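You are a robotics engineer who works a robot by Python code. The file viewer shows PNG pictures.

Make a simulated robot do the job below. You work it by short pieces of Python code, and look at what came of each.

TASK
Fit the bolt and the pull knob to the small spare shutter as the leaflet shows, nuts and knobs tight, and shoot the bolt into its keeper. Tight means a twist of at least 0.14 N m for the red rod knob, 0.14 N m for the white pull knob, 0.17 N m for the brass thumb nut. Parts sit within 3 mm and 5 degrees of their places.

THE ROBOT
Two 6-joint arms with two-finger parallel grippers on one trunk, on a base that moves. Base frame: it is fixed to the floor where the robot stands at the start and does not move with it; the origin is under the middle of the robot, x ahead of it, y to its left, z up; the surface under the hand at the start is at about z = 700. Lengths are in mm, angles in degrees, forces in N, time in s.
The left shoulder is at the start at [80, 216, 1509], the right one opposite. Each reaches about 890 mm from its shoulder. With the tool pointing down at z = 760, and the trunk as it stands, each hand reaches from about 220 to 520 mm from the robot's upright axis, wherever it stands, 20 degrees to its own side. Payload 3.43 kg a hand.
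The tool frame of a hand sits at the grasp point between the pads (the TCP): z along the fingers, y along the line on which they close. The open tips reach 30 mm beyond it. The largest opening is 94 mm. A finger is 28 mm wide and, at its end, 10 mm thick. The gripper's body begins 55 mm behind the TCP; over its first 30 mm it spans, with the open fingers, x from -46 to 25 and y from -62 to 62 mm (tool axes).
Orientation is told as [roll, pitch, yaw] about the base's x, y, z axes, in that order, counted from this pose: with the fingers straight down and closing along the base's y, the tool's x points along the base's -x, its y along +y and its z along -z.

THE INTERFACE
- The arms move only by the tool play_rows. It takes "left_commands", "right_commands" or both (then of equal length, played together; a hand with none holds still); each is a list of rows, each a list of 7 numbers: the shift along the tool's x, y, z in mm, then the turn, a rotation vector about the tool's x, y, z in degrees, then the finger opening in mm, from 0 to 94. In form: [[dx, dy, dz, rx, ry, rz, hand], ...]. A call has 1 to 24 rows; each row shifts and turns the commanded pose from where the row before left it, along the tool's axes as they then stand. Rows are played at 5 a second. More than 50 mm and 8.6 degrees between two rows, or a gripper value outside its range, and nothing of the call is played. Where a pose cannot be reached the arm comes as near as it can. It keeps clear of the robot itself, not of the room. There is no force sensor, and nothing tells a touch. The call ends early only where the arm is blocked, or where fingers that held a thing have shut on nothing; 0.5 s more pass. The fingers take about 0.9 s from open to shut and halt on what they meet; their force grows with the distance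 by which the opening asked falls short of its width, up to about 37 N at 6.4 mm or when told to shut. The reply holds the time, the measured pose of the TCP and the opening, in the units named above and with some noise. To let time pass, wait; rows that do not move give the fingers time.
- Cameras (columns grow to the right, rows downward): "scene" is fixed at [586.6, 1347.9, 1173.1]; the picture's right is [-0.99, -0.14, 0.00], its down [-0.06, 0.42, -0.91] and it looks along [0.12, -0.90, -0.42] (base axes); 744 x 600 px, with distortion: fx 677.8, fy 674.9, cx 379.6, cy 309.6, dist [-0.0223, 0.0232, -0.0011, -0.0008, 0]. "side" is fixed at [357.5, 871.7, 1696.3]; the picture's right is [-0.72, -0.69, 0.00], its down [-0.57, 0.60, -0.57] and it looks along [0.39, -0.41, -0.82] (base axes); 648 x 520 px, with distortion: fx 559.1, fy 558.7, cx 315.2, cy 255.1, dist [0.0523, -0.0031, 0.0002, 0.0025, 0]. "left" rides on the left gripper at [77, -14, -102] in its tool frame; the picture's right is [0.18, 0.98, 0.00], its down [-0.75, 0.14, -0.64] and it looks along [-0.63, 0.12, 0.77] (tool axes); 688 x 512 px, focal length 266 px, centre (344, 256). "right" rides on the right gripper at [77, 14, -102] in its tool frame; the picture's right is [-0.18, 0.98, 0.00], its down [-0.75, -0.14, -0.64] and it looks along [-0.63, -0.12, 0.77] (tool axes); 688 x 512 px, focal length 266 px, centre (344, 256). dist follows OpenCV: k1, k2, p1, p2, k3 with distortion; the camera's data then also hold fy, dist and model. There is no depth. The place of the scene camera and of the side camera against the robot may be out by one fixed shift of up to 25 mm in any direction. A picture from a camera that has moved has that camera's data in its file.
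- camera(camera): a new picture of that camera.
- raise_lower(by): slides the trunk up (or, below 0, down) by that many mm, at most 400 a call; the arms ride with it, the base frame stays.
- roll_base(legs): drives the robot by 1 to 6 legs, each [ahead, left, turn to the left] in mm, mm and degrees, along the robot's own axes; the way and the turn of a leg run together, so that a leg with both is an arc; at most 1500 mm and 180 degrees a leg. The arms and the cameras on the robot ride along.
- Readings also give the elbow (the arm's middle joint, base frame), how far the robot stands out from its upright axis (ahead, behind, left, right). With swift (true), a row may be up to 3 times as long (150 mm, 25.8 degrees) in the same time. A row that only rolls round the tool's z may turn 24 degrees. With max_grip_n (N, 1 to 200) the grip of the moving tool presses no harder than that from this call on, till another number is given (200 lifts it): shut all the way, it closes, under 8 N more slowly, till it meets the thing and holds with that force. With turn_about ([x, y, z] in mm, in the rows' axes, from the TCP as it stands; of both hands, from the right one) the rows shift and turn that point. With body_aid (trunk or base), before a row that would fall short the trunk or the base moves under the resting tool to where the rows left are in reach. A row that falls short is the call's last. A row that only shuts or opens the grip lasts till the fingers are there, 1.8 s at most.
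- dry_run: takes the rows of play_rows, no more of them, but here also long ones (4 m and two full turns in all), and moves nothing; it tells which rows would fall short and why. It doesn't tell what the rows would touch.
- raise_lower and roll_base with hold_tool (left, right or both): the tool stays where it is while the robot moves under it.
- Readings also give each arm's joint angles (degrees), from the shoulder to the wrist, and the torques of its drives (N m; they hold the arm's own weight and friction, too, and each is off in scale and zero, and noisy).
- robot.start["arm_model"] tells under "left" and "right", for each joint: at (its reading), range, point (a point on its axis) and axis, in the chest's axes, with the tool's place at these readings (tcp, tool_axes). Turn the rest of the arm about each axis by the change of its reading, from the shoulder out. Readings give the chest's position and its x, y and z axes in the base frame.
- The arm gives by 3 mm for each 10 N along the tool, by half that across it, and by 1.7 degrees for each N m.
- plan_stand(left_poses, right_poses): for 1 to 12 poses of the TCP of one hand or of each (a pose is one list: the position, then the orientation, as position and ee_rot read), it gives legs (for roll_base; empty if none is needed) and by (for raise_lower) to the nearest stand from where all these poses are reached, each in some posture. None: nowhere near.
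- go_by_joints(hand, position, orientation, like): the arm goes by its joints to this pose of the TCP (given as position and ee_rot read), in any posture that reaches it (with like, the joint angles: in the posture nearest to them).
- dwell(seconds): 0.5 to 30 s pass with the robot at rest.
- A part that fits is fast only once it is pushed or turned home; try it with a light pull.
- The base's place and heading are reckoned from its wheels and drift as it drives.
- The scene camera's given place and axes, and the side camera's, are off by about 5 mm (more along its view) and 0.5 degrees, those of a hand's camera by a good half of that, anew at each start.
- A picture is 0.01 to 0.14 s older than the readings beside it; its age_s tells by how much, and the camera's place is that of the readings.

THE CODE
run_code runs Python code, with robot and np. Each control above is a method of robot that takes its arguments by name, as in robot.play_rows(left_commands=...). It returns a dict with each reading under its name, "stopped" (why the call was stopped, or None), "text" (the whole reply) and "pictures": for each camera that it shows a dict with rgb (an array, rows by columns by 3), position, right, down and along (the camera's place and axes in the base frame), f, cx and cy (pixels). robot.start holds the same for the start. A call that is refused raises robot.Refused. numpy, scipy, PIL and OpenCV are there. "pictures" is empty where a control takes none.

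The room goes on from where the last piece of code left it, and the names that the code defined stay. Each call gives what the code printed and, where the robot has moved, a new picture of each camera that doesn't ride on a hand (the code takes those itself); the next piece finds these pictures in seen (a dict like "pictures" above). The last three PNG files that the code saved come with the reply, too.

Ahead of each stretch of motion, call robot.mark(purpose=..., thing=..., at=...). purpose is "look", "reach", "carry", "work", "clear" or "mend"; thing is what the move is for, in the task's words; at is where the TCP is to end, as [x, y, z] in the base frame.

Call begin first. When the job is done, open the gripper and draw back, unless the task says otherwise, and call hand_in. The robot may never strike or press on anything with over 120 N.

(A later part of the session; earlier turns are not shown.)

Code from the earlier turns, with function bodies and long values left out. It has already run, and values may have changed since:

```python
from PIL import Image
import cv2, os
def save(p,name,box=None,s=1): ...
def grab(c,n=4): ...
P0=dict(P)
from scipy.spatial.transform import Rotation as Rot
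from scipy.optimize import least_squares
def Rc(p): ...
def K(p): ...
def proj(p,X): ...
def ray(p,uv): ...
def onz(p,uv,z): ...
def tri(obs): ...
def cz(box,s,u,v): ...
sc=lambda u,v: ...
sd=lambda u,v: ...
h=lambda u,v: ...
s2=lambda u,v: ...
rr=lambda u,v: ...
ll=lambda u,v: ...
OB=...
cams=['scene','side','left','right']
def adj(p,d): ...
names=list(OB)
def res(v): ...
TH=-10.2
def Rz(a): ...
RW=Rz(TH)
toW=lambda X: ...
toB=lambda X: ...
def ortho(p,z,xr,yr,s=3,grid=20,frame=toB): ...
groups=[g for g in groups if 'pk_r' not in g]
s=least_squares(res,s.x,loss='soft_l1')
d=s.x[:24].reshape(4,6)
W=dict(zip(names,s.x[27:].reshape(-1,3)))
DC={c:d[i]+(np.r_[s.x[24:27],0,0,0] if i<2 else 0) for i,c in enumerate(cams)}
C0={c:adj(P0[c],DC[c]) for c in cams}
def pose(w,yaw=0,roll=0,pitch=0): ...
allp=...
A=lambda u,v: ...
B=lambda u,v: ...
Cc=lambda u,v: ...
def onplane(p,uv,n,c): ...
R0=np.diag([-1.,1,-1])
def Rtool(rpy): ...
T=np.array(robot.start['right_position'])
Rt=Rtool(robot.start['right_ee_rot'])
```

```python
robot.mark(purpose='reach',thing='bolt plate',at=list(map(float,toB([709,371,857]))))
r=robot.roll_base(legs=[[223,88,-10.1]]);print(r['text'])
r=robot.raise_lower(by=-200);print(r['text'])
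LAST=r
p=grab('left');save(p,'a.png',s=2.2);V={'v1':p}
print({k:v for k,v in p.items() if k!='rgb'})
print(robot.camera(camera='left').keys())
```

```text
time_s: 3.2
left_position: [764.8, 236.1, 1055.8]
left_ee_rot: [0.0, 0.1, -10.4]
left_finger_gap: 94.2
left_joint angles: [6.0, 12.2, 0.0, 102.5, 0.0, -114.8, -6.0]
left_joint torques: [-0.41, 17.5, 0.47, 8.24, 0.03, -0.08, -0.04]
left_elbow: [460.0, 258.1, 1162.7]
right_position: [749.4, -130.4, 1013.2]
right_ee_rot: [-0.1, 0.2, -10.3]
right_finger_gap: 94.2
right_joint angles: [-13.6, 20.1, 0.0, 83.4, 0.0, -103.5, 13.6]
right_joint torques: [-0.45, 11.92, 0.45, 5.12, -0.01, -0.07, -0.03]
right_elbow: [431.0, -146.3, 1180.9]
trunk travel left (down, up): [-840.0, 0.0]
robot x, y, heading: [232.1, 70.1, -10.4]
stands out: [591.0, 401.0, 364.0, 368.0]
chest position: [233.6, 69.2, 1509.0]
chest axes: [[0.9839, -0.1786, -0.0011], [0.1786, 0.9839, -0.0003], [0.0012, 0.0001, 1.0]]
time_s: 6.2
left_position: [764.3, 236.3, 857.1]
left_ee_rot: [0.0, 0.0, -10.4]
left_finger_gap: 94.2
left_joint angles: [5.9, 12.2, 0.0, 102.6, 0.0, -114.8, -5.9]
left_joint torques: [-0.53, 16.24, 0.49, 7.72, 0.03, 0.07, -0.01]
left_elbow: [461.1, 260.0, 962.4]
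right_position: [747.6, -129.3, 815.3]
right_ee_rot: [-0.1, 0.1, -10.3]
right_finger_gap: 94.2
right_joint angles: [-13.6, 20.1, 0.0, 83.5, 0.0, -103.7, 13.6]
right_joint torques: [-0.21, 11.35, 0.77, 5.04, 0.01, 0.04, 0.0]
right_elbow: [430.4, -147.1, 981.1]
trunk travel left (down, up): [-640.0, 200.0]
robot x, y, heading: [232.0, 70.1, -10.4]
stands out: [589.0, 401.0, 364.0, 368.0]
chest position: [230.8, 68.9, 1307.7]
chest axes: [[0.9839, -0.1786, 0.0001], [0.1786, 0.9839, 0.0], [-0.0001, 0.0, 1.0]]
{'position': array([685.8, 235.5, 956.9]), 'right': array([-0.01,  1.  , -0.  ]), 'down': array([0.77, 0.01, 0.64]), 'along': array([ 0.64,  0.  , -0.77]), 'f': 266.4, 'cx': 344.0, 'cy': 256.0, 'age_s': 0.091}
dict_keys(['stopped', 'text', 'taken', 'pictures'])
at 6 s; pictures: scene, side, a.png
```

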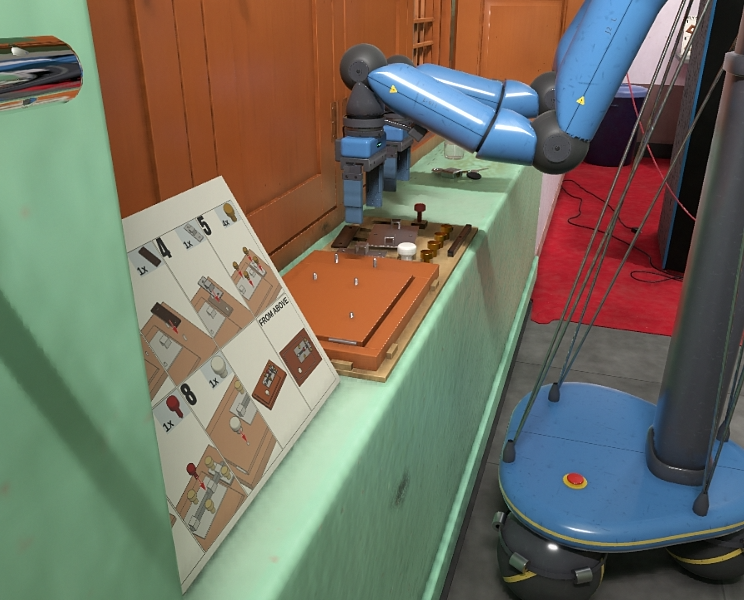

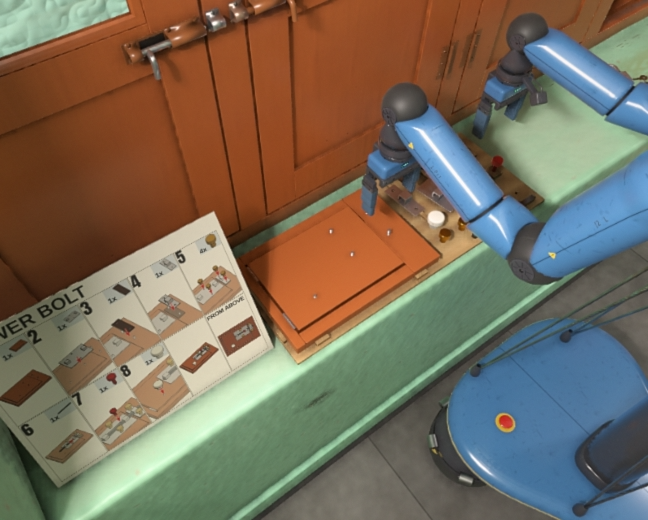

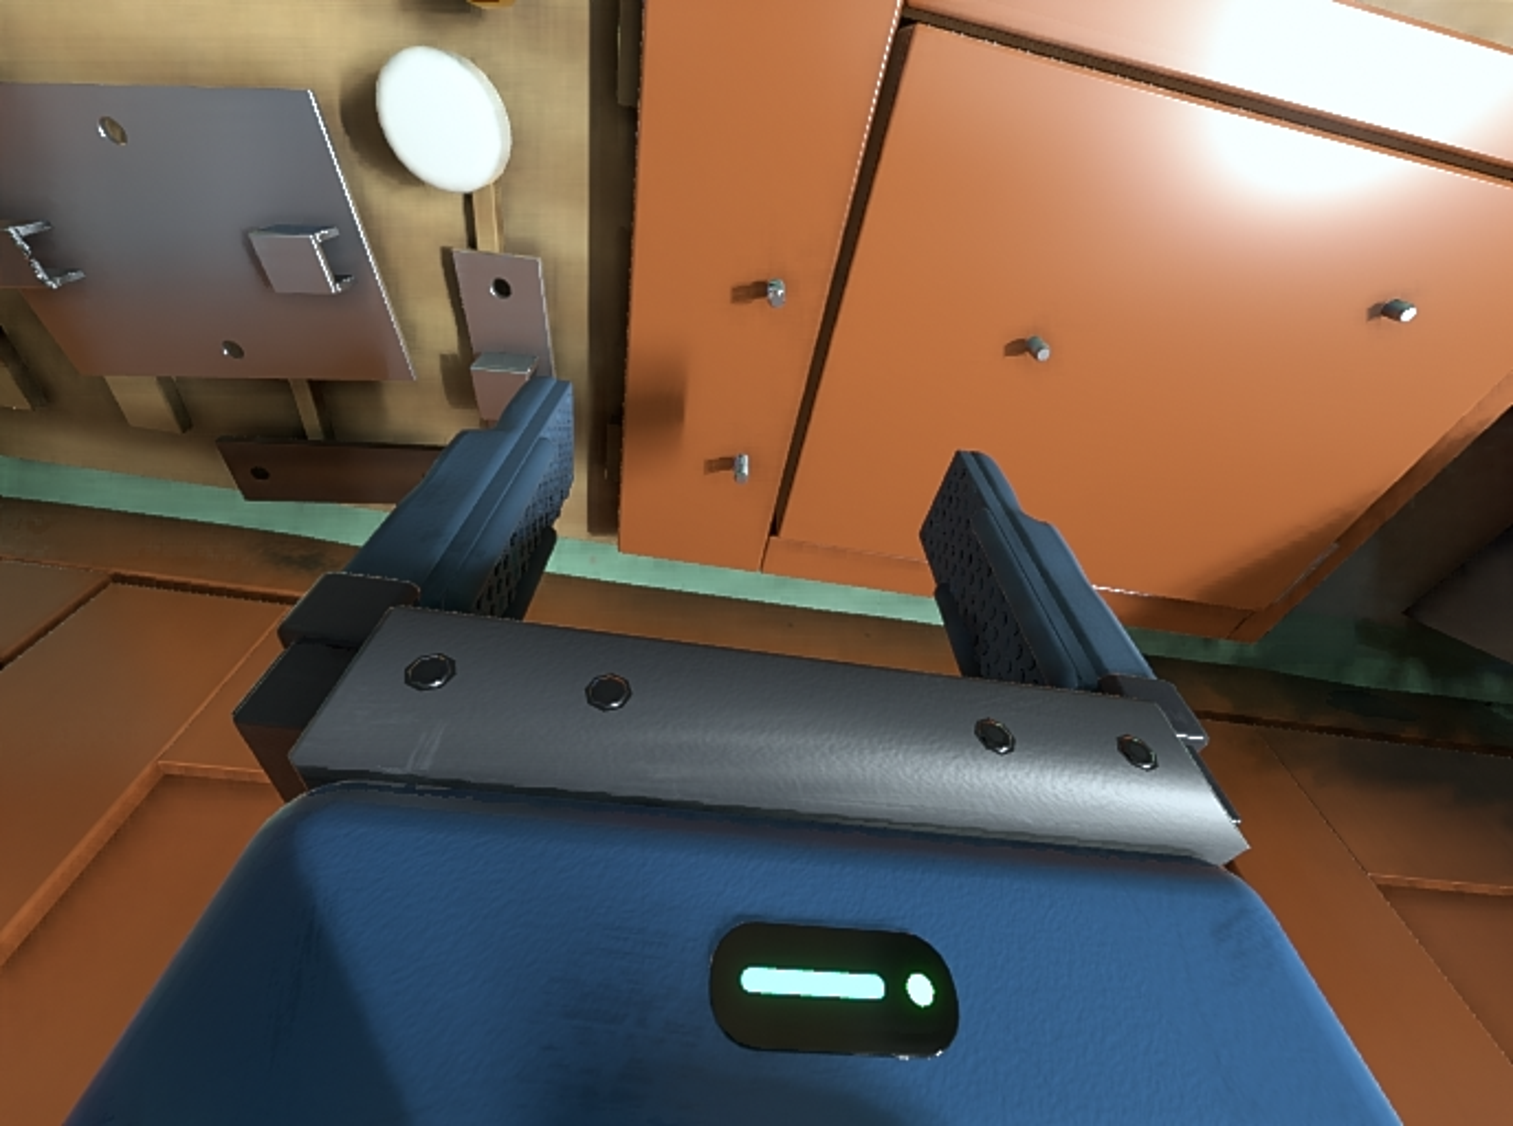

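```python
np.set_printoptions(precision=4)
for i in range(4):
    q=robot.camera(camera='left')['pictures']['left'];print(q['position'],q['right'],q['along'])
np.set_printoptions(precision=2)
def tiles(p,items,name='a.png',hw=15,s=10,cols=5,gain=1,mark=True,gamma=1):
    # items: dict name->(u,v); each tile is centred on round(u,v)
    ims=[];org={}
    src=np.pad(p['rgb'],((60,60),(60,60),(0,0)))
    for n,(u,v) in items.items():
        cu,cv_=int(round(u)),int(round(v))
        if not(-20<cu<p['rgb'].shape[1]+20 and -20<cv_<p['rgb'].shape[0]+20): continue
        t=src[cv_-hw+60:cv_+hw+60,cu-hw+60:cu+hw+60]
        t=cv2.resize(np.clip(255*(t/255.)**gamma*gain,0,255).astype(np.uint8),None,fx=s,fy=s,interpolation=cv2.INTER_CUBIC)
        k=len(ims);org[n]=(cu-hw,cv_-hw,(k%cols)*2*hw*s,(k//cols)*2*hw*s,s)
        if mark:
            c=(int((u-cu+hw+.5)*s),int((v-cv_+hw+.5)*s));cv2.drawMarker(t,c,(0,255,0),cv2.MARKER_CROSS,9,1)
        cv2.putText(t,n,(3,14),0,.5,(255,255,0),1);cv2.rectangle(t,(0,0),(t.shape[1]-1,t.shape[0]-1),(255,255,255),1)
        ims.append(t)
    while len(ims)%cols: ims.append(ims[0]*0)
    Image.fromarray(np.vstack([np.hstack(ims[i:i+cols]) for i in range(0,len(ims),cols)])).save(name)
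    return org
def untile(org,d):
    return {n:(org[n][0]+(x-org[n][2]+.5)/org[n][4]-.5,org[n][1]+(y-org[n][3]+.5)/org[n][4]-.5) for n,(x,y) in d.items()}
p=V['v1']
it={n:proj(p,W[n]) for n in ['kf','kn','pf','pn','w','plh_f','plh_n','pl_nl','pl_fr','pk_r','kh_n','lf_nr','fr_fr']}
it.update({'pl_fl':Cc(414,379),'fRn':Cc(572,381),'fRf':Cc(572,482),'fLn':Cc(958,452),'fLf':Cc(920,536)})
org=tiles(p,it,gamma=.7)
```

```text
[685.8 235.5 956.9] [-0.0059  1.     -0.002 ] [ 0.6412  0.0023 -0.7675]
[685.8 235.5 956.9] [-0.0059  1.     -0.002 ] [ 0.6412  0.0023 -0.7675]
[685.8 235.5 956.9] [-0.0059  1.     -0.002 ] [ 0.6412  0.0023 -0.7675]
[685.8 235.5 956.9] [-0.0059  1.     -0.002 ] [ 0.6412  0.0023 -0.7675]
at 6 s; pictures: a.png
```

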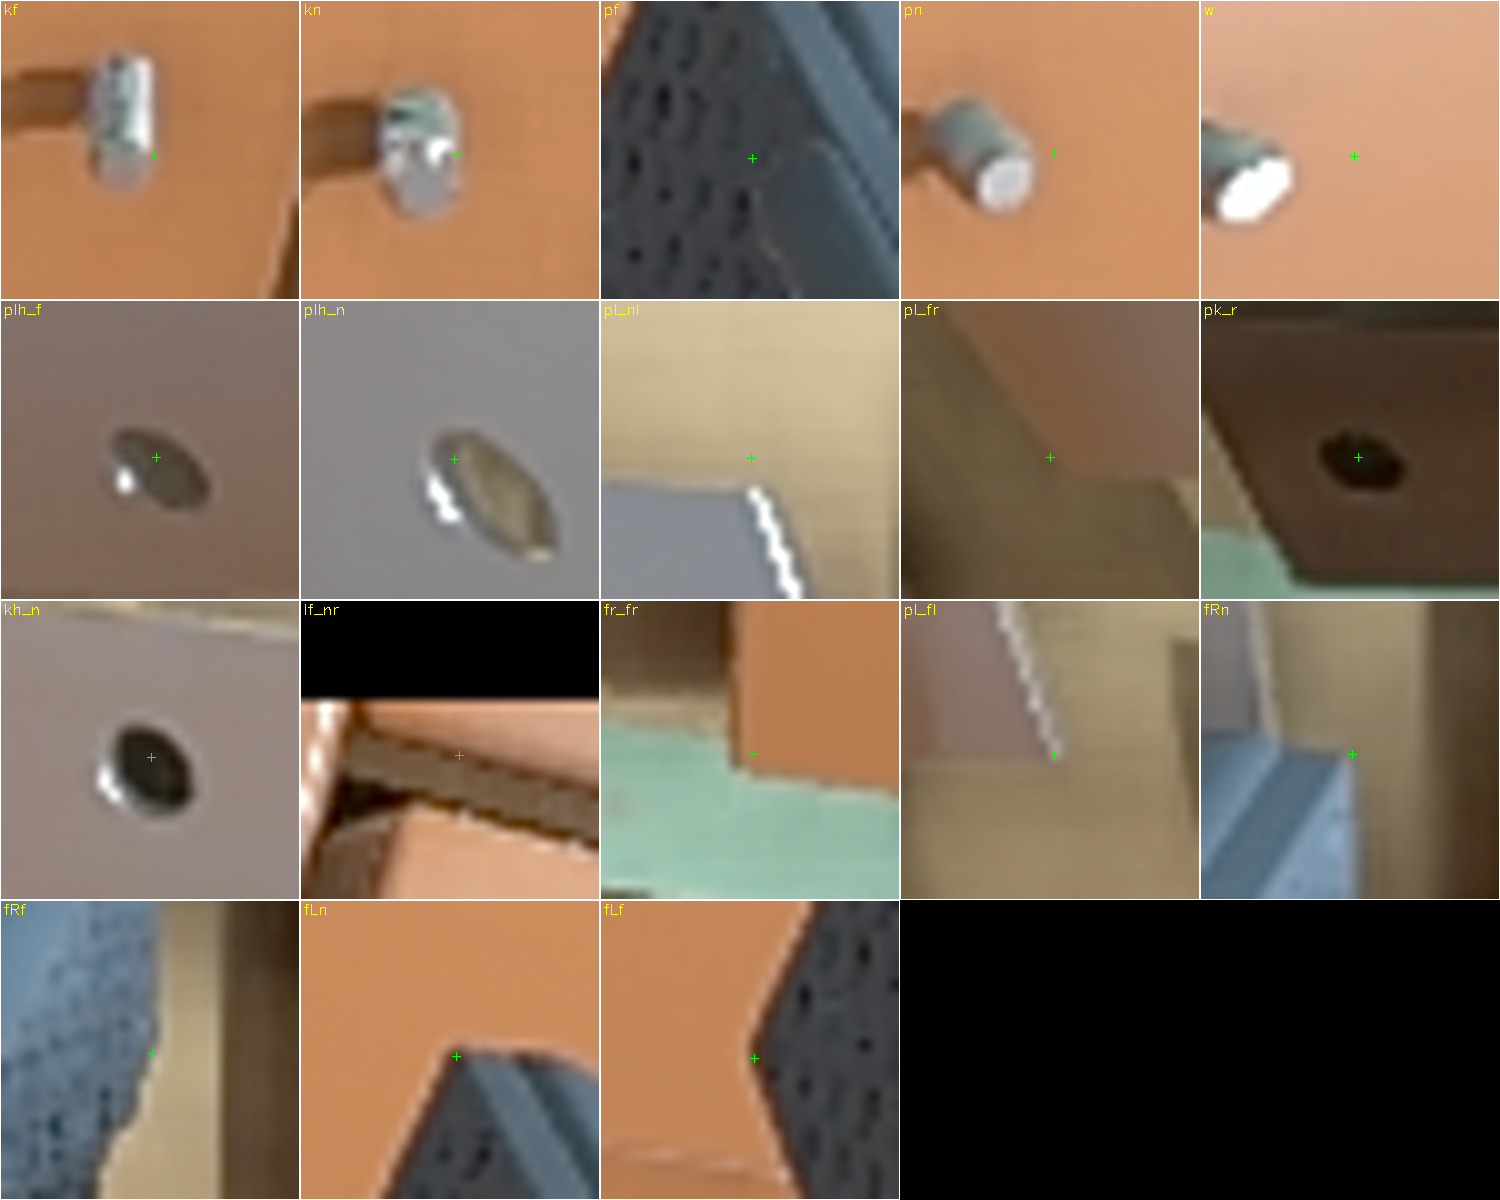

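```python
o=untile(org,dict(kf=(123,169),kn=(424,186),pn=(1005,184),w=(1254,190),plh_f=(158,471),plh_n=(488,497),pk_r=(1360,464),kh_n=(147,773),pl_nl=(750,490),pl_fr=(1058,476),lf_nr=(413,804),fr_fr=(737,771),pl_fl=(1057,761),fRn=(1352,754),fRf=(160,1035),fLn=(452,1045),fLf=(748,1056)))
FO=[(94.2,sx,sy,o.pop(n)) for n,sx,sy in [('fRn',1,-1),('fRf',-1,-1),('fLn',1,1),('fLf',-1,1)]]
OBS={'v1':o}
for i,c in enumerate(cams):
    OBS[c]={n:OB[n][i] for n in names if OB[n][i]};V[c]=P0[c]
OBS['side']['pl_fl']=sd(342,413)
a_,t_=np.radians(10.62),np.radians(39.92)
RCT=np.array([[np.sin(a_),np.cos(a_),0],[-np.cos(t_)*np.cos(a_),np.cos(t_)*np.sin(a_),-np.sin(t_)],[-np.sin(t_)*np.cos(a_),np.sin(t_)*np.sin(a_),np.cos(t_)]])
PCT=np.array([77.3,-14.45,-101.6])
def toolof(p):
    R=Rc(p).T@RCT;return p['position']-R@PCT,R
def camof(T,R,he):
    M=RCT@Rot.from_rotvec(np.radians(he[3:6])).as_matrix().T@R.T
    return dict(position=T+R@(PCT+he[:3]),right=M[0],down=M[1],along=M[2],f=266.4,cx=343.5,cy=255.5)
def odo(p,od):
    q=dict(p);c=np.array([760,240,0.]);M=Rz(od[2]);q['position']=c+M@(p['position']-c)+[od[0],od[1],0]
    for k in ['right','down','along']: q[k]=M@p[k]
    return q
W['pl_fl']=W['pl_nl']+W['pl_fr']-W['pl_nr']
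groups[-2].append('pl_fl')
DIST=[('kf','kn',72),('pf','pn',72),('plh_f','plh_n',72),('kh_f','kh_n',72),('pk_r','pk_l',72)]
CAL=dict(he=np.zeros(6),od=np.zeros(3),fin=np.array([14,28.]),fix=np.r_[d[0],d[1],d[3],s.x[24:27]],dv={})
def vcam(k,cal):
    p=V[k]
    if k in('scene','side','right'):
        i=['scene','side','right'].index(k);dd=cal['fix'][6*i:6*i+6].copy()
        if i<2: dd[:3]+=cal['fix'][18:]
        return odo(adj(p,dd),cal['od'])
    T,R=toolof(p);e=cal['dv'].get(k,np.zeros(6))
    q=camof(T+e[:3],Rot.from_rotvec(np.radians(e[3:])).as_matrix()@R,cal['he']);q['rgb']=p['rgb']
    return odo(q,cal['od']) if k=='left' else q
def bundle(sp=.25,sr=.05,show=True):
    global CAL,W
    ns=sorted({n for k in OBS for n in OBS[k]});hv=[k for k in OBS if k not in('scene','side','right')]
    def un(v):
        cal=dict(he=v[:6],od=v[6:9],fin=v[9:11],fix=v[11:32],dv={k:v[32+6*i:38+6*i] for i,k in enumerate(hv)})
        return cal,dict(zip(ns,v[32+6*len(hv):].reshape(-1,3)))
    def f(v,pr=False):
        cal,X=un(v);r=[]
        for k in OBS:
            e=proj(vcam(k,cal),[X[n] for n in OBS[k]])-np.array(list(OBS[k].values()));r+=list(e.ravel()/.4)
            if pr and k in hv: print(k,'rms %.2f'%e.std(),'dv',cal['dv'][k],{n:x.round(1) for n,x in zip(OBS[k],e) if np.abs(x).max()>1})
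        q=camof(np.zeros(3),np.eye(3),cal['he'])
        for g,sx,sy,uv in FO:
            e=proj(q,[sx*cal['fin'][0],sy*g/2,cal['fin'][1]])-uv;r+=list(e/.5)
            if pr: print('fin',e,end=' ')
        r+=list(cal['he']/[3,3,3,.35,.35,.35])+list(cal['od']/[4,4,.5])+list((cal['fin']-[14,29])/[1,2])
        r+=list(cal['fix']/([4]*3+[.4]*3+[4]*3+[.4]*3+[3]*3+[.35]*3+[12]*3))
        for k in hv: r+=list(cal['dv'][k]/([sp]*3+[sr]*3))
        for g in groups:
            z=np.array([X[n][2] for n in g if n in X]);r+=list((z-z.mean())/.1)
        for a,b,L in DIST: r.append((np.linalg.norm(X[a]-X[b])-L)/.2)
        return np.array(r)
    v0=np.concatenate([CAL['he'],CAL['od'],CAL['fin'],CAL['fix']]+[CAL['dv'].get(k,np.zeros(6)) for k in hv]+[W[n] for n in ns])
    s=least_squares(f,v0,loss='soft_l1',x_scale='jac',max_nfev=30);CAL,X=un(s.x);W.update(X);f(s.x,True)
    sg=np.sqrt(np.diag(np.linalg.pinv(s.jac.T@s.jac)))
    print('\ncost',s.cost,len(s.fun),'he',CAL['he'],'+-',sg[:6],'od',CAL['od'],'fin',CAL['fin'])
    if show:
        for n in (ns if show is True else show): print(n,toW(W[n]),end='; ')
bundle()
```

```text
v1 rms 0.16 dv [-0.    0.01  0.02 -0.    0.    0.  ] {}
left rms 0.25 dv [-0.01  0.   -0.01  0.02  0.   -0.02] {}
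fin [0.07 0.26] fin [-0.12  0.86] fin [ 0.06 -0.28] fin [-0.09 -0.9 ] 
cost 49.305943377042354 307 he [-2.57 -1.06 -0.77 -0.01  0.13 -0.02] +- [0.47 0.51 1.73 0.15 0.15 0.17] od [ 1.21 -2.48 -0.34] fin [13.43 28.18]
fr_fr [827.74 318.26 729.67]; fr_nl [589.18 680.   729.68]; fr_nr [588.7  318.08 729.69]; kf [764.08 369.85 747.73]; kh_f [787.86 272.06 717.72]; kh_n [716.03 266.72 717.7 ]; kn [692.12 369.65 747.74]; lf_nl [616.51 656.63 735.34]; lf_nr [616.56 394.07 735.34]; n1 [622.38 272.62 734.4 ]; n2 [622.26 217.59 734.4 ]; n3 [622.16 162.48 734.41]; n4 [622.1  107.37 734.41]; peg [622.22  44.91 709.82]; pf [764.87 467.46 746.83]; pk_l [812.79 224.1  714.06]; pk_r [816.14 152.97 724.72]; pl_fl [760.02 227.75 717.81]; pl_fr [783.28  89.16 717.8 ]; pl_nl [665.63 211.87 717.82]; pl_nr [688.42  73.81 717.79]; plh_f [759.94 156.9  717.83]; plh_n [688.94 144.67 717.8 ]; pn [692.91 467.88 746.84]; red [694.9   47.64 756.05]; rodh [589.13 121.29 720.72]; tray_fr [841.3    4.98 705.52]; tray_nl [573.1  689.53 705.5 ]; tray_nr [572.21   7.1  705.5 ]; w [657.3  588.49 743.73]; white [664.12 260.29 736.84];
at 6 s; pictures: none, as the robot has not moved
```

```python
from scipy.interpolate import PchipInterpolator
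def RW_(roll,pitch,yaw): return RW@Rot.from_euler('xyz',[roll,pitch,yaw],degrees=True).as_matrix()@R0
def wpose(T,R): return np.r_[toW(T),Rot.from_matrix(RW.T@R@R0.T).as_euler('xyz',degrees=True)]
def here():
    return wpose(*toolof(robot.camera(camera='left')['pictures']['left']))
def rd(r,h='left'): return wpose(np.array(r[h+'_position']),Rtool(r[h+'_ee_rot']))
def torows(q0,qs):
    rows=[];T=toB(q0[:3]);R=RW_(*q0[3:6])
    for q in qs:
        T1=toB(q[:3]);R1=RW_(*q[3:6])
        rows.append([float(x) for x in np.r_[R.T@(T1-T),np.degrees(Rot.from_matrix(R.T@R1).as_rotvec()),np.clip(q[6],0,94)]]);T,R=T1,R1
    return rows
def path(q0,wps,v=36,w=8,n=None,nmin=2):
    Q=np.array([q0]+list(wps),float)
    ds=np.maximum(np.maximum(np.linalg.norm(np.diff(Q[:,:3],axis=0),axis=1)/v,np.linalg.norm(np.diff(Q[:,3:6],axis=0),axis=1)/w),1e-3)
    S=np.r_[0,np.cumsum(ds)];f=PchipInterpolator(S,Q)
    m=n or max(nmin,int(np.ceil(S[-1])))
    while True:
        k=np.arange(m);wt=np.minimum(1,np.minimum(k+1,m-k)/2.2);qs=f(np.cumsum(wt)/wt.sum()*S[-1])
        rows=np.array(torows(q0,qs))
        if n or (np.linalg.norm(rows[:,:3],axis=1).max()<=v*1.15 and np.linalg.norm(rows[:,3:6],axis=1).max()<=w*1.06): return qs
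        m+=1
LOG=[]
def play(qs,right=None,quiet=False,**kw):
    global CMD,LAST
    for i in range(0,len(qs),24):
        part=qs[i:i+24];a=dict(left_commands=torows(CMD,part))
        if right is not None: a['right_commands']=right[i:i+24]
        LAST=r=robot.play_rows(**a,**kw);CMD=np.array(part[-1],float)
        if r['stopped']: print(r['text']);raise RuntimeError('stopped: %s'%r['stopped'])
    H=here();e=H-CMD[:6];e[5]=(e[5]+180)%360-180;LOG.append((CMD.copy(),H,r))
    if not quiet: print('cmd',CMD,'\n  err',e,'rd-cam',rd(r)-H,'gap',r['left_finger_gap'],'\n  q',r['left_joint angles'],'tq',r['left_joint torques'],'chest',r['chest position'][2])
    return e
def go(*wps,v=36,w=8,nmin=2,**kw): return play(path(CMD,wps,v,w,nmin=nmin),**kw)
def mark(pu,th,q): robot.mark(purpose=pu,thing=th,at=[float(x) for x in toB(np.asarray(q[:3],float))])
CMD=np.r_[here(),94];print(CMD,rd(LAST),rd(LAST,'right'))
pc=toW((W['plh_f']+W['plh_n'])/2);v=toW(W['plh_f']-W['plh_n']);py=np.degrees(np.arctan2(v[1],v[0]));print(pc,py)
g=pc+Rz(py)@[0,52,0];print(g)
tq=[g[0],g[1],800,0,0,py,44]
qs=path(CMD,[[g[0]-2,g[1]+25,825,0,0,py*.9,50],tq],v=28)
qr0=np.r_[rd(LAST,'right'),94];qr=path(qr0,[[560,-230,850,0,0,0,94]],n=len(qs)+1)
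qs=path(CMD,[[g[0]-2,g[1]+25,825,0,0,py*.9,50],tq],n=len(qr))
print(len(qs),np.abs(np.array(torows(qr0,qr))).max(0))
print(robot.dry_run(left_commands=torows(CMD,qs),right_commands=torows(qr0,qr))['text'])
```

```text
[710.54 367.35 855.24  -0.12   0.02  -0.08  94.  ] [710.38 367.91 857.1    0.     0.    -0.2 ] [758.68   5.13 815.3   -0.1    0.1   -0.1 ]
[724.44 150.78 717.82] 9.773204772801146
[715.62 202.03 717.82]
8 [29.52 35.    5.12  0.01  0.01  0.01 94.  ]
right hand would fall short: row 7 (row 7: joint 5 at its end (1 is at the shoulder); short by 11.0 mm and 0.0 degrees; the last pose is in reach with the trunk moved by 50.0 mm; with body_aid the robot looks for a place from which the rows are in reach)
at 6 s; pictures: scene, side
```

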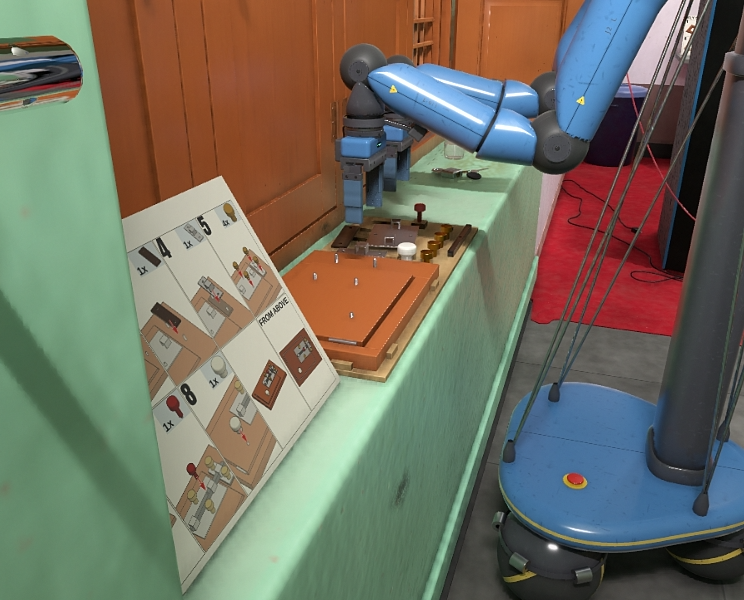

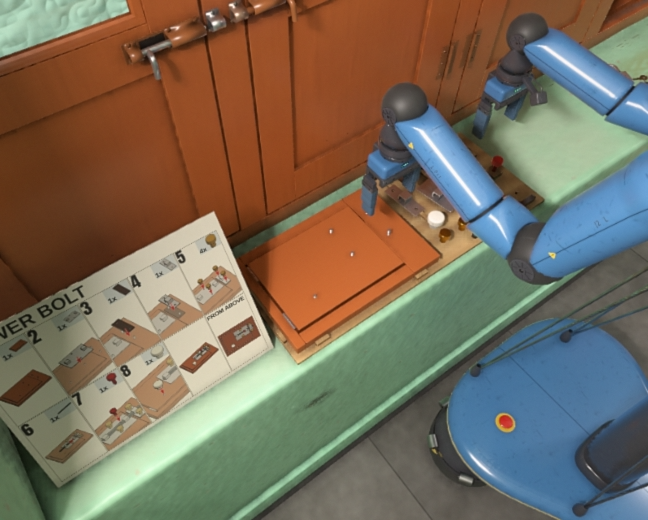

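```python
qs=path(CMD,[[g[0]-2,g[1]+25,825,0,0,py*.9,50],tq],n=9);qr=path(qr0,[[620,-220,818,0,0,0,94]],n=9)
print(robot.dry_run(left_commands=torows(CMD,qs),right_commands=torows(qr0,qr))['text'])
mark('reach','bolt plate',[g[0],g[1],749])
play(qs,right=torows(qr0,qr))
def look(k,names_=None,extra={},full=True,**kw):
    global org
    V[k]=grab('left',4);q=vcam(k,CAL)
    if full: save(q,'b.png',s=2.2)
    if names_ is not None:
        it={n:proj(q,W[n]) for n in names_}
        qq=camof(np.zeros(3),np.eye(3),CAL['he']);gp=LAST['left_finger_gap']
        if kw.pop('fing',False):
            for n,sx,sy in FN: it[n]=proj(qq,[sx*CAL['fin'][0],sy*gp/2,CAL['fin'][1]])
        it.update({n:proj(q,X) for n,X in extra.items()})
        org=tiles(q,it,**{'gamma':.7,**kw})
    return q
FN=[('fRn',1,-1),('fRf',-1,-1),('fLn',1,1),('fLf',-1,1)]
def addobs(k,**d):
    o=untile(org,d)
    for n,sx,sy in FN:
        if n in o: FO.append((LAST['left_finger_gap'],sx,sy,o.pop(n)))
    OBS.setdefault(k,{}).update(o)
q=look('v2',['plh_f','plh_n','pl_nl','pl_fl','pl_fr','pk_r','pk_l','kh_n','kh_f','kf','kn','fr_fr','white','tray_fr'],fing=True)
```

```text
every row is in reach
cmd [715.62 202.03 800.     0.     0.     9.77  44.  ] 
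  err [-0.29 -2.    0.66  0.13  0.13  0.14] rd-cam [-0.59  1.94 -0.06 -0.03 -0.03  0.09] gap 45.4 
  q [-16.3, 13.5, 0.0, 90.5, -0.1, -104.2, 26.3] tq [-0.69, 18.12, 0.48, 8.1, -0.05, -0.06, -0.05] chest 1307.6
at 9 s; pictures: scene, side, b.png, a.png
```

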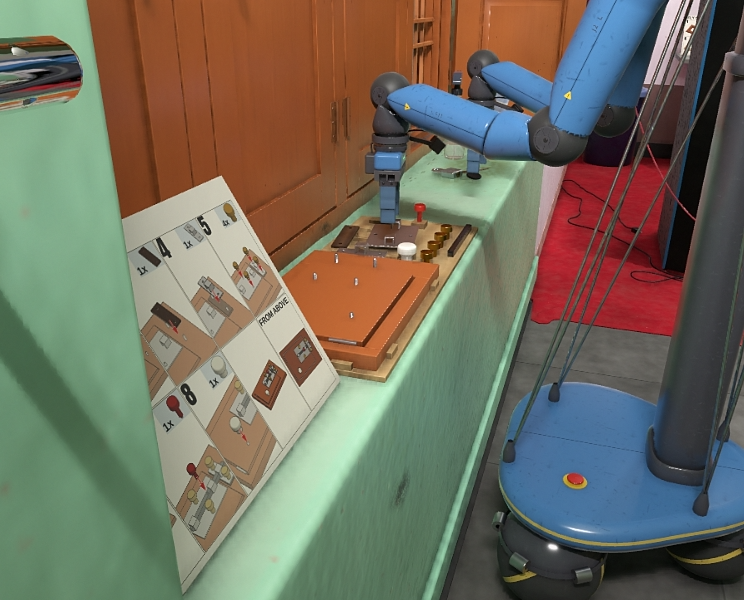

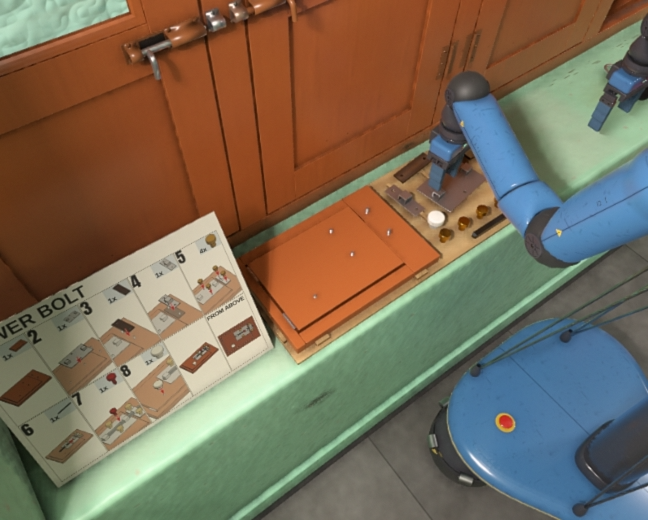

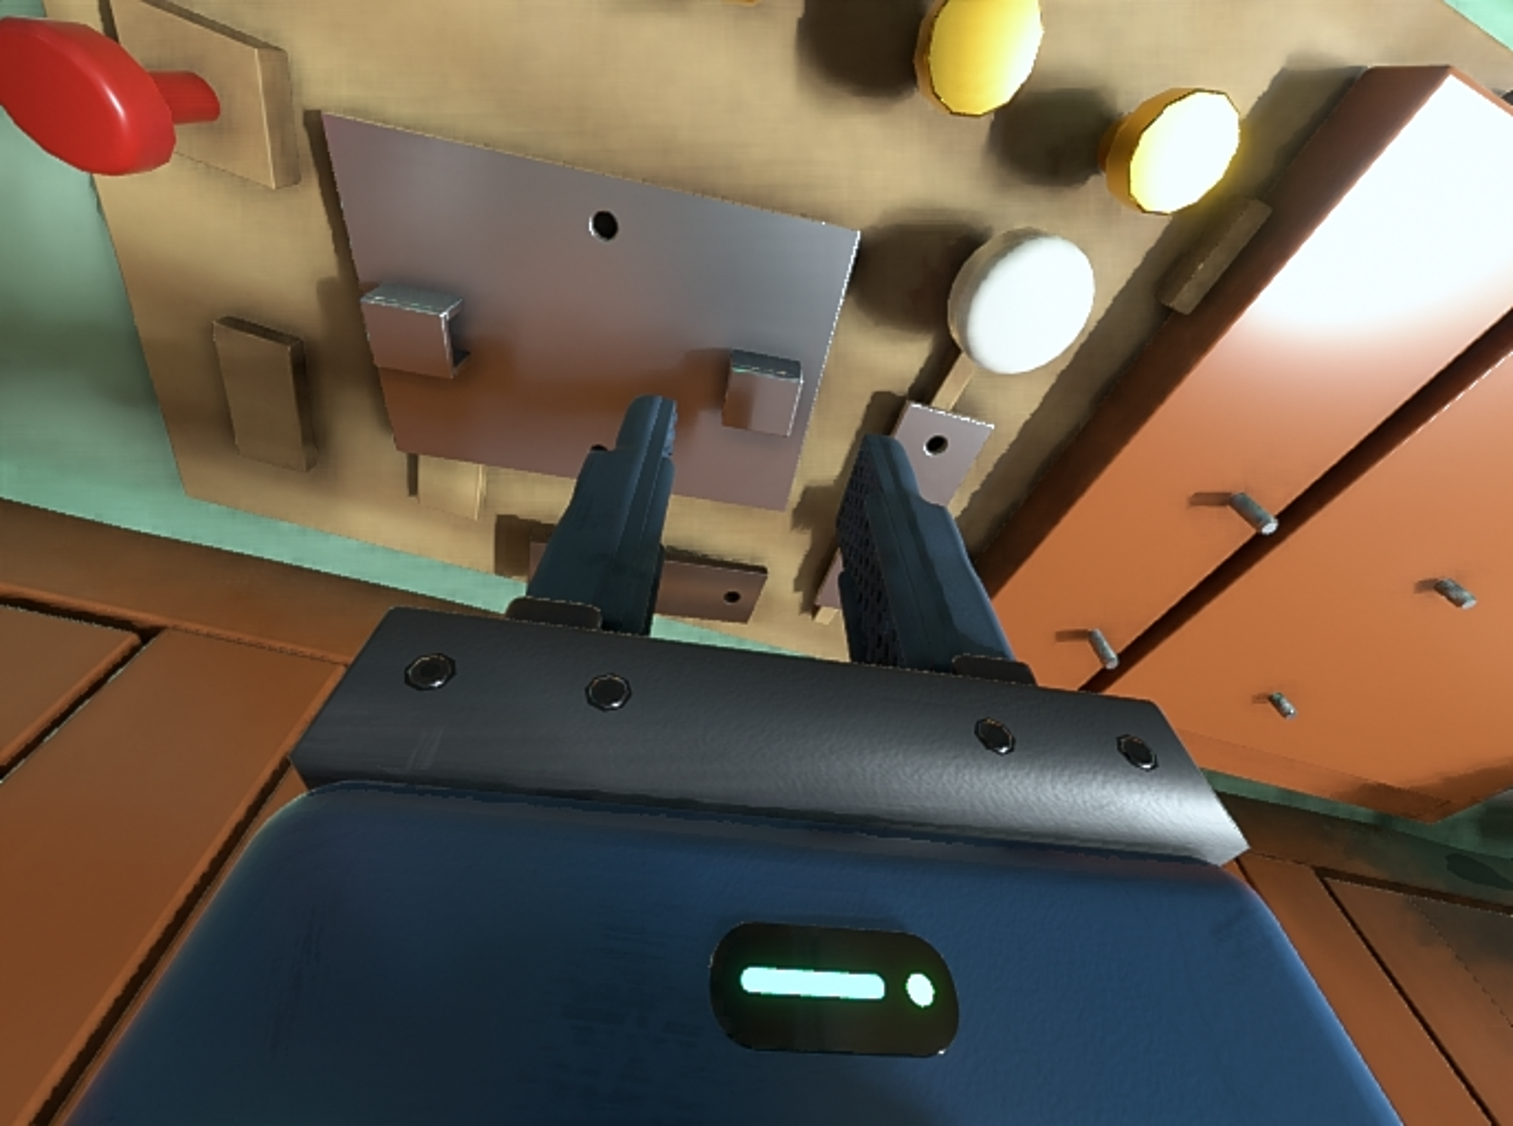

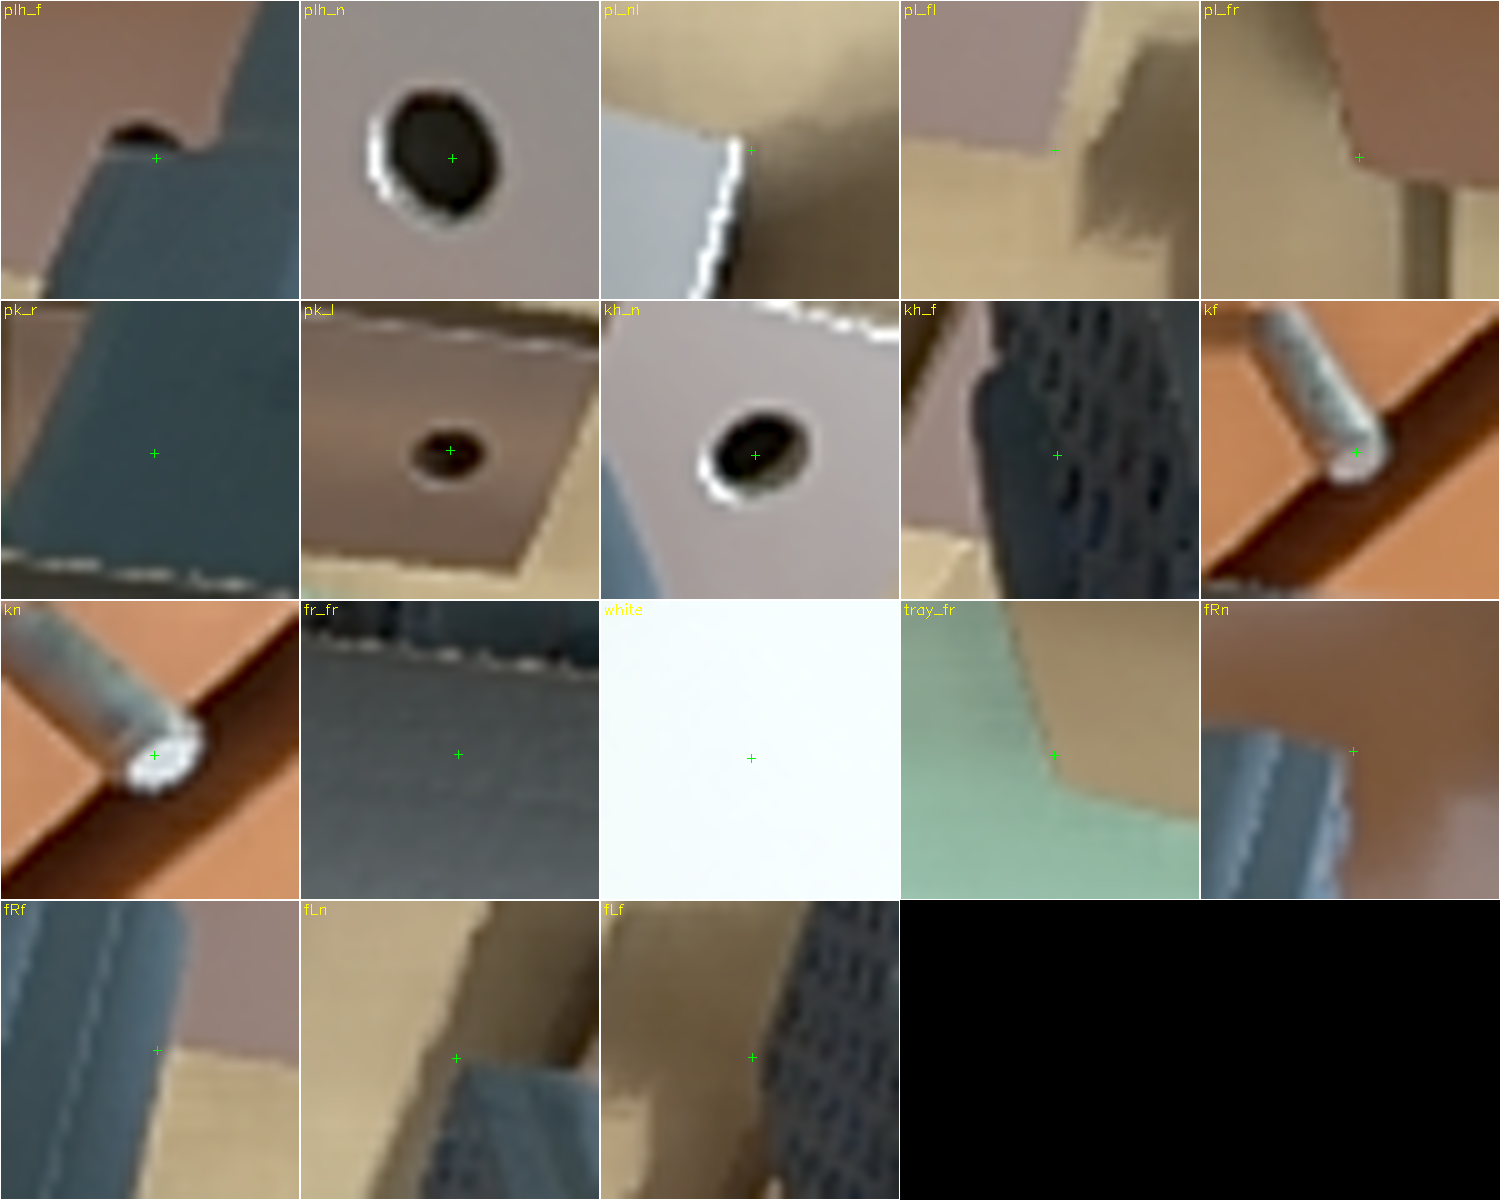

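```python
addobs('v2',plh_n=(437,156),pl_nl=(741,140),pl_fl=(1049,156),pl_fr=(1354,167),pk_l=(448,457),kh_n=(755,456),kf=(1355,460),kn=(163,763),tray_fr=(1057,783),fRn=(1342,748),fLn=(458,1063),fLf=(759,1070))
g2={'gl_nr':Cc(730,367),'gl_nl':Cc(802,377),'gl_fl':Cc(790,436),'gl_fr':Cc(723,428),'gr_nr':Cc(361,299),'gr_nl':Cc(443,313),'gr_fl':Cc(454,377),'gr_fr':Cc(377,366)}
it={n:proj(q,W[n]) for n in ['pf','pn','pl_nr','fr_nr']};it.update(g2)
org=tiles(q,it,'a.png',gamma=.7,cols=4);org2=org
org1=tiles(V['v1'],{'gl_nr':Cc(248,233),'gl_nl':Cc(316,236),'gl_fl':Cc(338,294),'gl_fr':Cc(274,292),'gr_nl':Cc(8,230),'gr_fl':Cc(53,290)},'c.png',gamma=.7,cols=3)
```

```text
at 9 s; pictures: a.png, c.png
```

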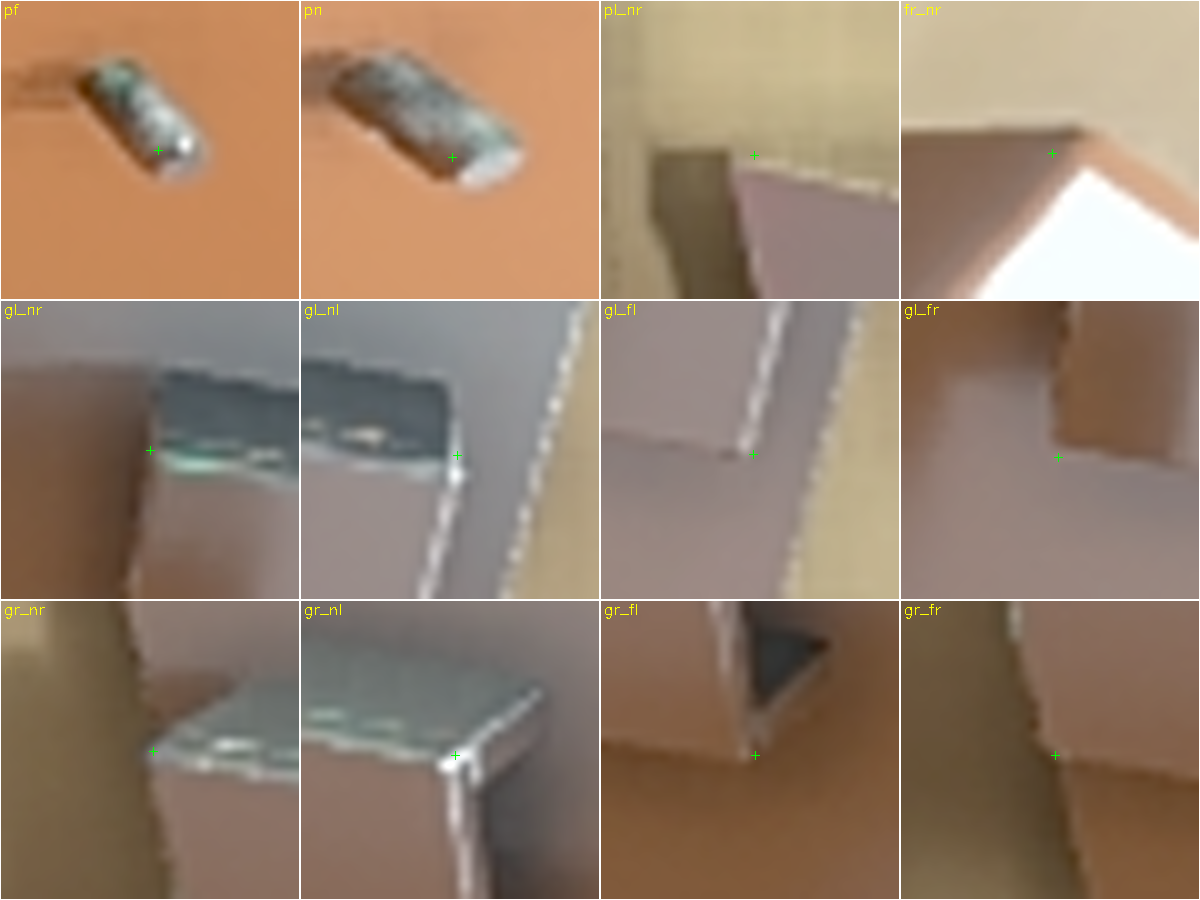

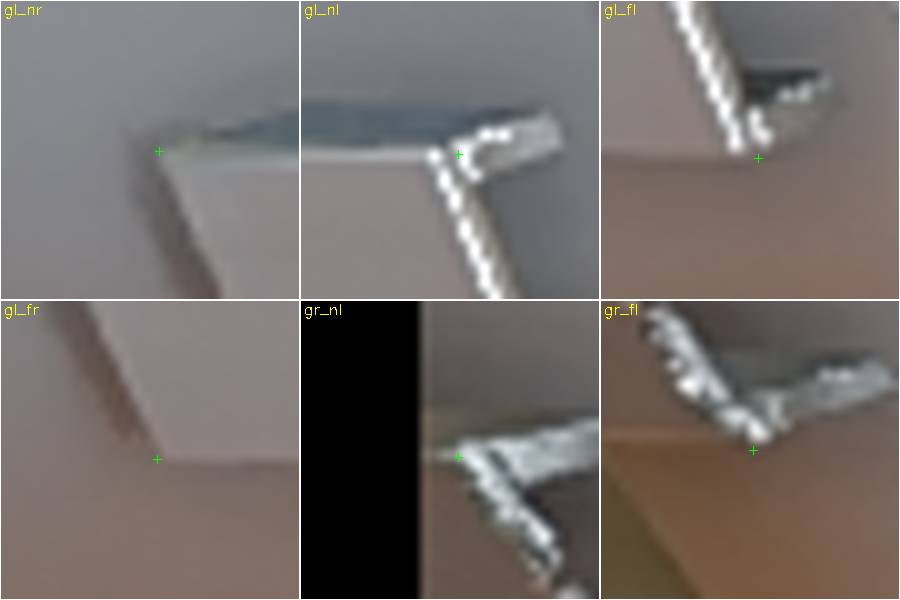

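```python
org=org2;addobs('v2',pf=(181,162),pn=(489,165),pl_nr=(729,158),fr_nr=(1087,155),gl_nr=(149,460),gl_nl=(457,473),gl_fl=(745,461),gl_fr=(1050,447),gr_nr=(148,758),gr_nl=(453,763),gr_fl=(750,763),gr_fr=(1047,756))
org=org1;addobs('v1',gl_nr=(160,152),gl_nl=(436,154),gl_fl=(742,158),gl_fr=(163,460),gr_nl=(460,452),gr_fl=(757,443))
for n in g2: W[n]=onz(q,OBS['v2'][n],734)
groups.append(list(g2))
bundle(sp=.5,sr=.08)
pc=toW((W['plh_f']+W['plh_n'])/2);v=toW(W['plh_f']-W['plh_n']);py=np.degrees(np.arctan2(v[1],v[0]));print('\n',pc,py)
for n in list(g2)+['pl_nl','pl_fl','pl_nr','pl_fr']: print(n,(toW(W[n])-pc)@Rz(py))
```

```text
v1 rms 0.31 dv [-0.06 -0.19  0.67 -0.01  0.04  0.09] {'gr_fl': array([-1.1,  0.1])}
left rms 0.25 dv [-0.05  0.02  0.02  0.06  0.01 -0.05] {}
v2 rms 0.23 dv [ 0.04  0.23 -0.53 -0.01 -0.04 -0.07] {}
fin [-0.09  0.27] fin [-0.22  1.39] fin [ 0.36 -0.09] fin [-0.03 -0.23] fin [1.03 0.3 ] fin [-0.11 -0.4 ] fin [-0.74 -0.65] 
cost 71.7039092689208 381 he [-2.5  -0.66 -0.37  0.14  0.12  0.01] +- [0.43 0.4  1.65 0.12 0.14 0.14] od [ 1.64 -2.17 -0.24] fin [13.58 28.25]
fr_fr [827.28 317.97 730.49]; fr_nl [588.49 679.   730.5 ]; fr_nr [589.08 318.1  730.51]; gl_fl [723.67 212.71 733.35]; gl_fr [727.16 191.56 733.34]; gl_nl [705.16 209.63 733.32]; gl_nr [708.99 188.38 733.32]; gr_fl [740.72 112.38 733.3 ]; gr_fr [744.63  90.7  733.33]; gr_nl [722.27 108.76 733.34]; gr_nr [726.39  87.54 733.33]; kf [764.12 369.24 747.84]; kh_f [787.69 271.67 718.21]; kh_n [715.86 266.2  718.19]; kn [692.15 369.17 747.86]; lf_nl [615.85 655.64 736.03]; lf_nr [616.46 393.44 736.04]; n1 [622.45 272.19 735.08]; n2 [622.45 217.19 735.08]; n3 [622.45 162.16 735.09]; n4 [622.49 107.09 735.09]; peg [622.71  44.62 710.49]; pf [764.25 466.8  747.64]; pk_l [812.65 223.74 714.57];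 pk_r [816.15 152.67 725.54]; pl_fl [759.94 227.17 718.47]; pl_fr [783.31  89.1  718.48]; pl_nl [665.57 211.19 718.47]; pl_nr [688.56  73.4  718.46]; plh_f [759.97 156.42 718.5 ]; plh_n [688.93 144.13 718.48]; pn [692.3  467.02 747.66]; red [695.32  47.47 756.69]; rodh [589.55 120.96 721.35]; tray_fr [842.63   5.3  706.27]; tray_nl [572.5  688.34 706.25]; tray_nr [572.79   6.78 706.26]; w [656.92 587.27 744.02]; white [664.18 259.88 737.53]; 
 [724.45 150.28 718.49] 9.815503021868771
gl_nr [-8.73 40.18 14.83]
gl_nl [-8.88 61.77 14.83]
gl_fl [ 9.87 61.65 14.86]
gl_fr [ 9.71 40.21 14.85]
gr_nr [ -8.78 -62.15  14.84]
gr_nl [ -9.22 -40.54  14.85]
gr_fl [  9.58 -40.12  14.81]
gr_fr [  9.73 -62.15  14.84]
pl_nl [-47.64  70.05  -0.01]
pl_fl [48.08 69.71 -0.02]
pl_nr [-48.47 -69.64  -0.02]
pl_fr [ 47.57 -70.32  -0.01]
at 9 s; pictures: none, as the robot has not moved
```

```python
g=pc+Rz(py)@[0,51,0]
mark('reach','bolt plate',[g[0],g[1],749])
go([g[0]+.3,g[1]+1.0,749.0,0,0,py-.15,36],v=20)
q=look('v3',['plh_f','plh_n','pl_nl','pl_fl','pl_fr','pl_nr','pk_l','kh_n','kf','kn','gl_nr','gl_nl','gl_fl','gl_fr','gr_nl','gr_fl'],fing=True)
```

```text
cmd [716.05 201.53 749.     0.     0.     9.67  36.  ] 
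  err [ 0.11  0.01  0.34  0.28 -0.2  -0.22] rd-cam [-1.39  0.74  1.56 -0.08  0.1  -0.05] gap 36.6 
  q [-16.4, 13.0, 0.0, 82.1, -0.3, -95.0, 25.9] tq [-0.08, 15.72, 0.41, 7.56, 0.04, 0.01, -0.06] chest 1307.7
at 10 s; pictures: scene, side, b.png, a.png
```

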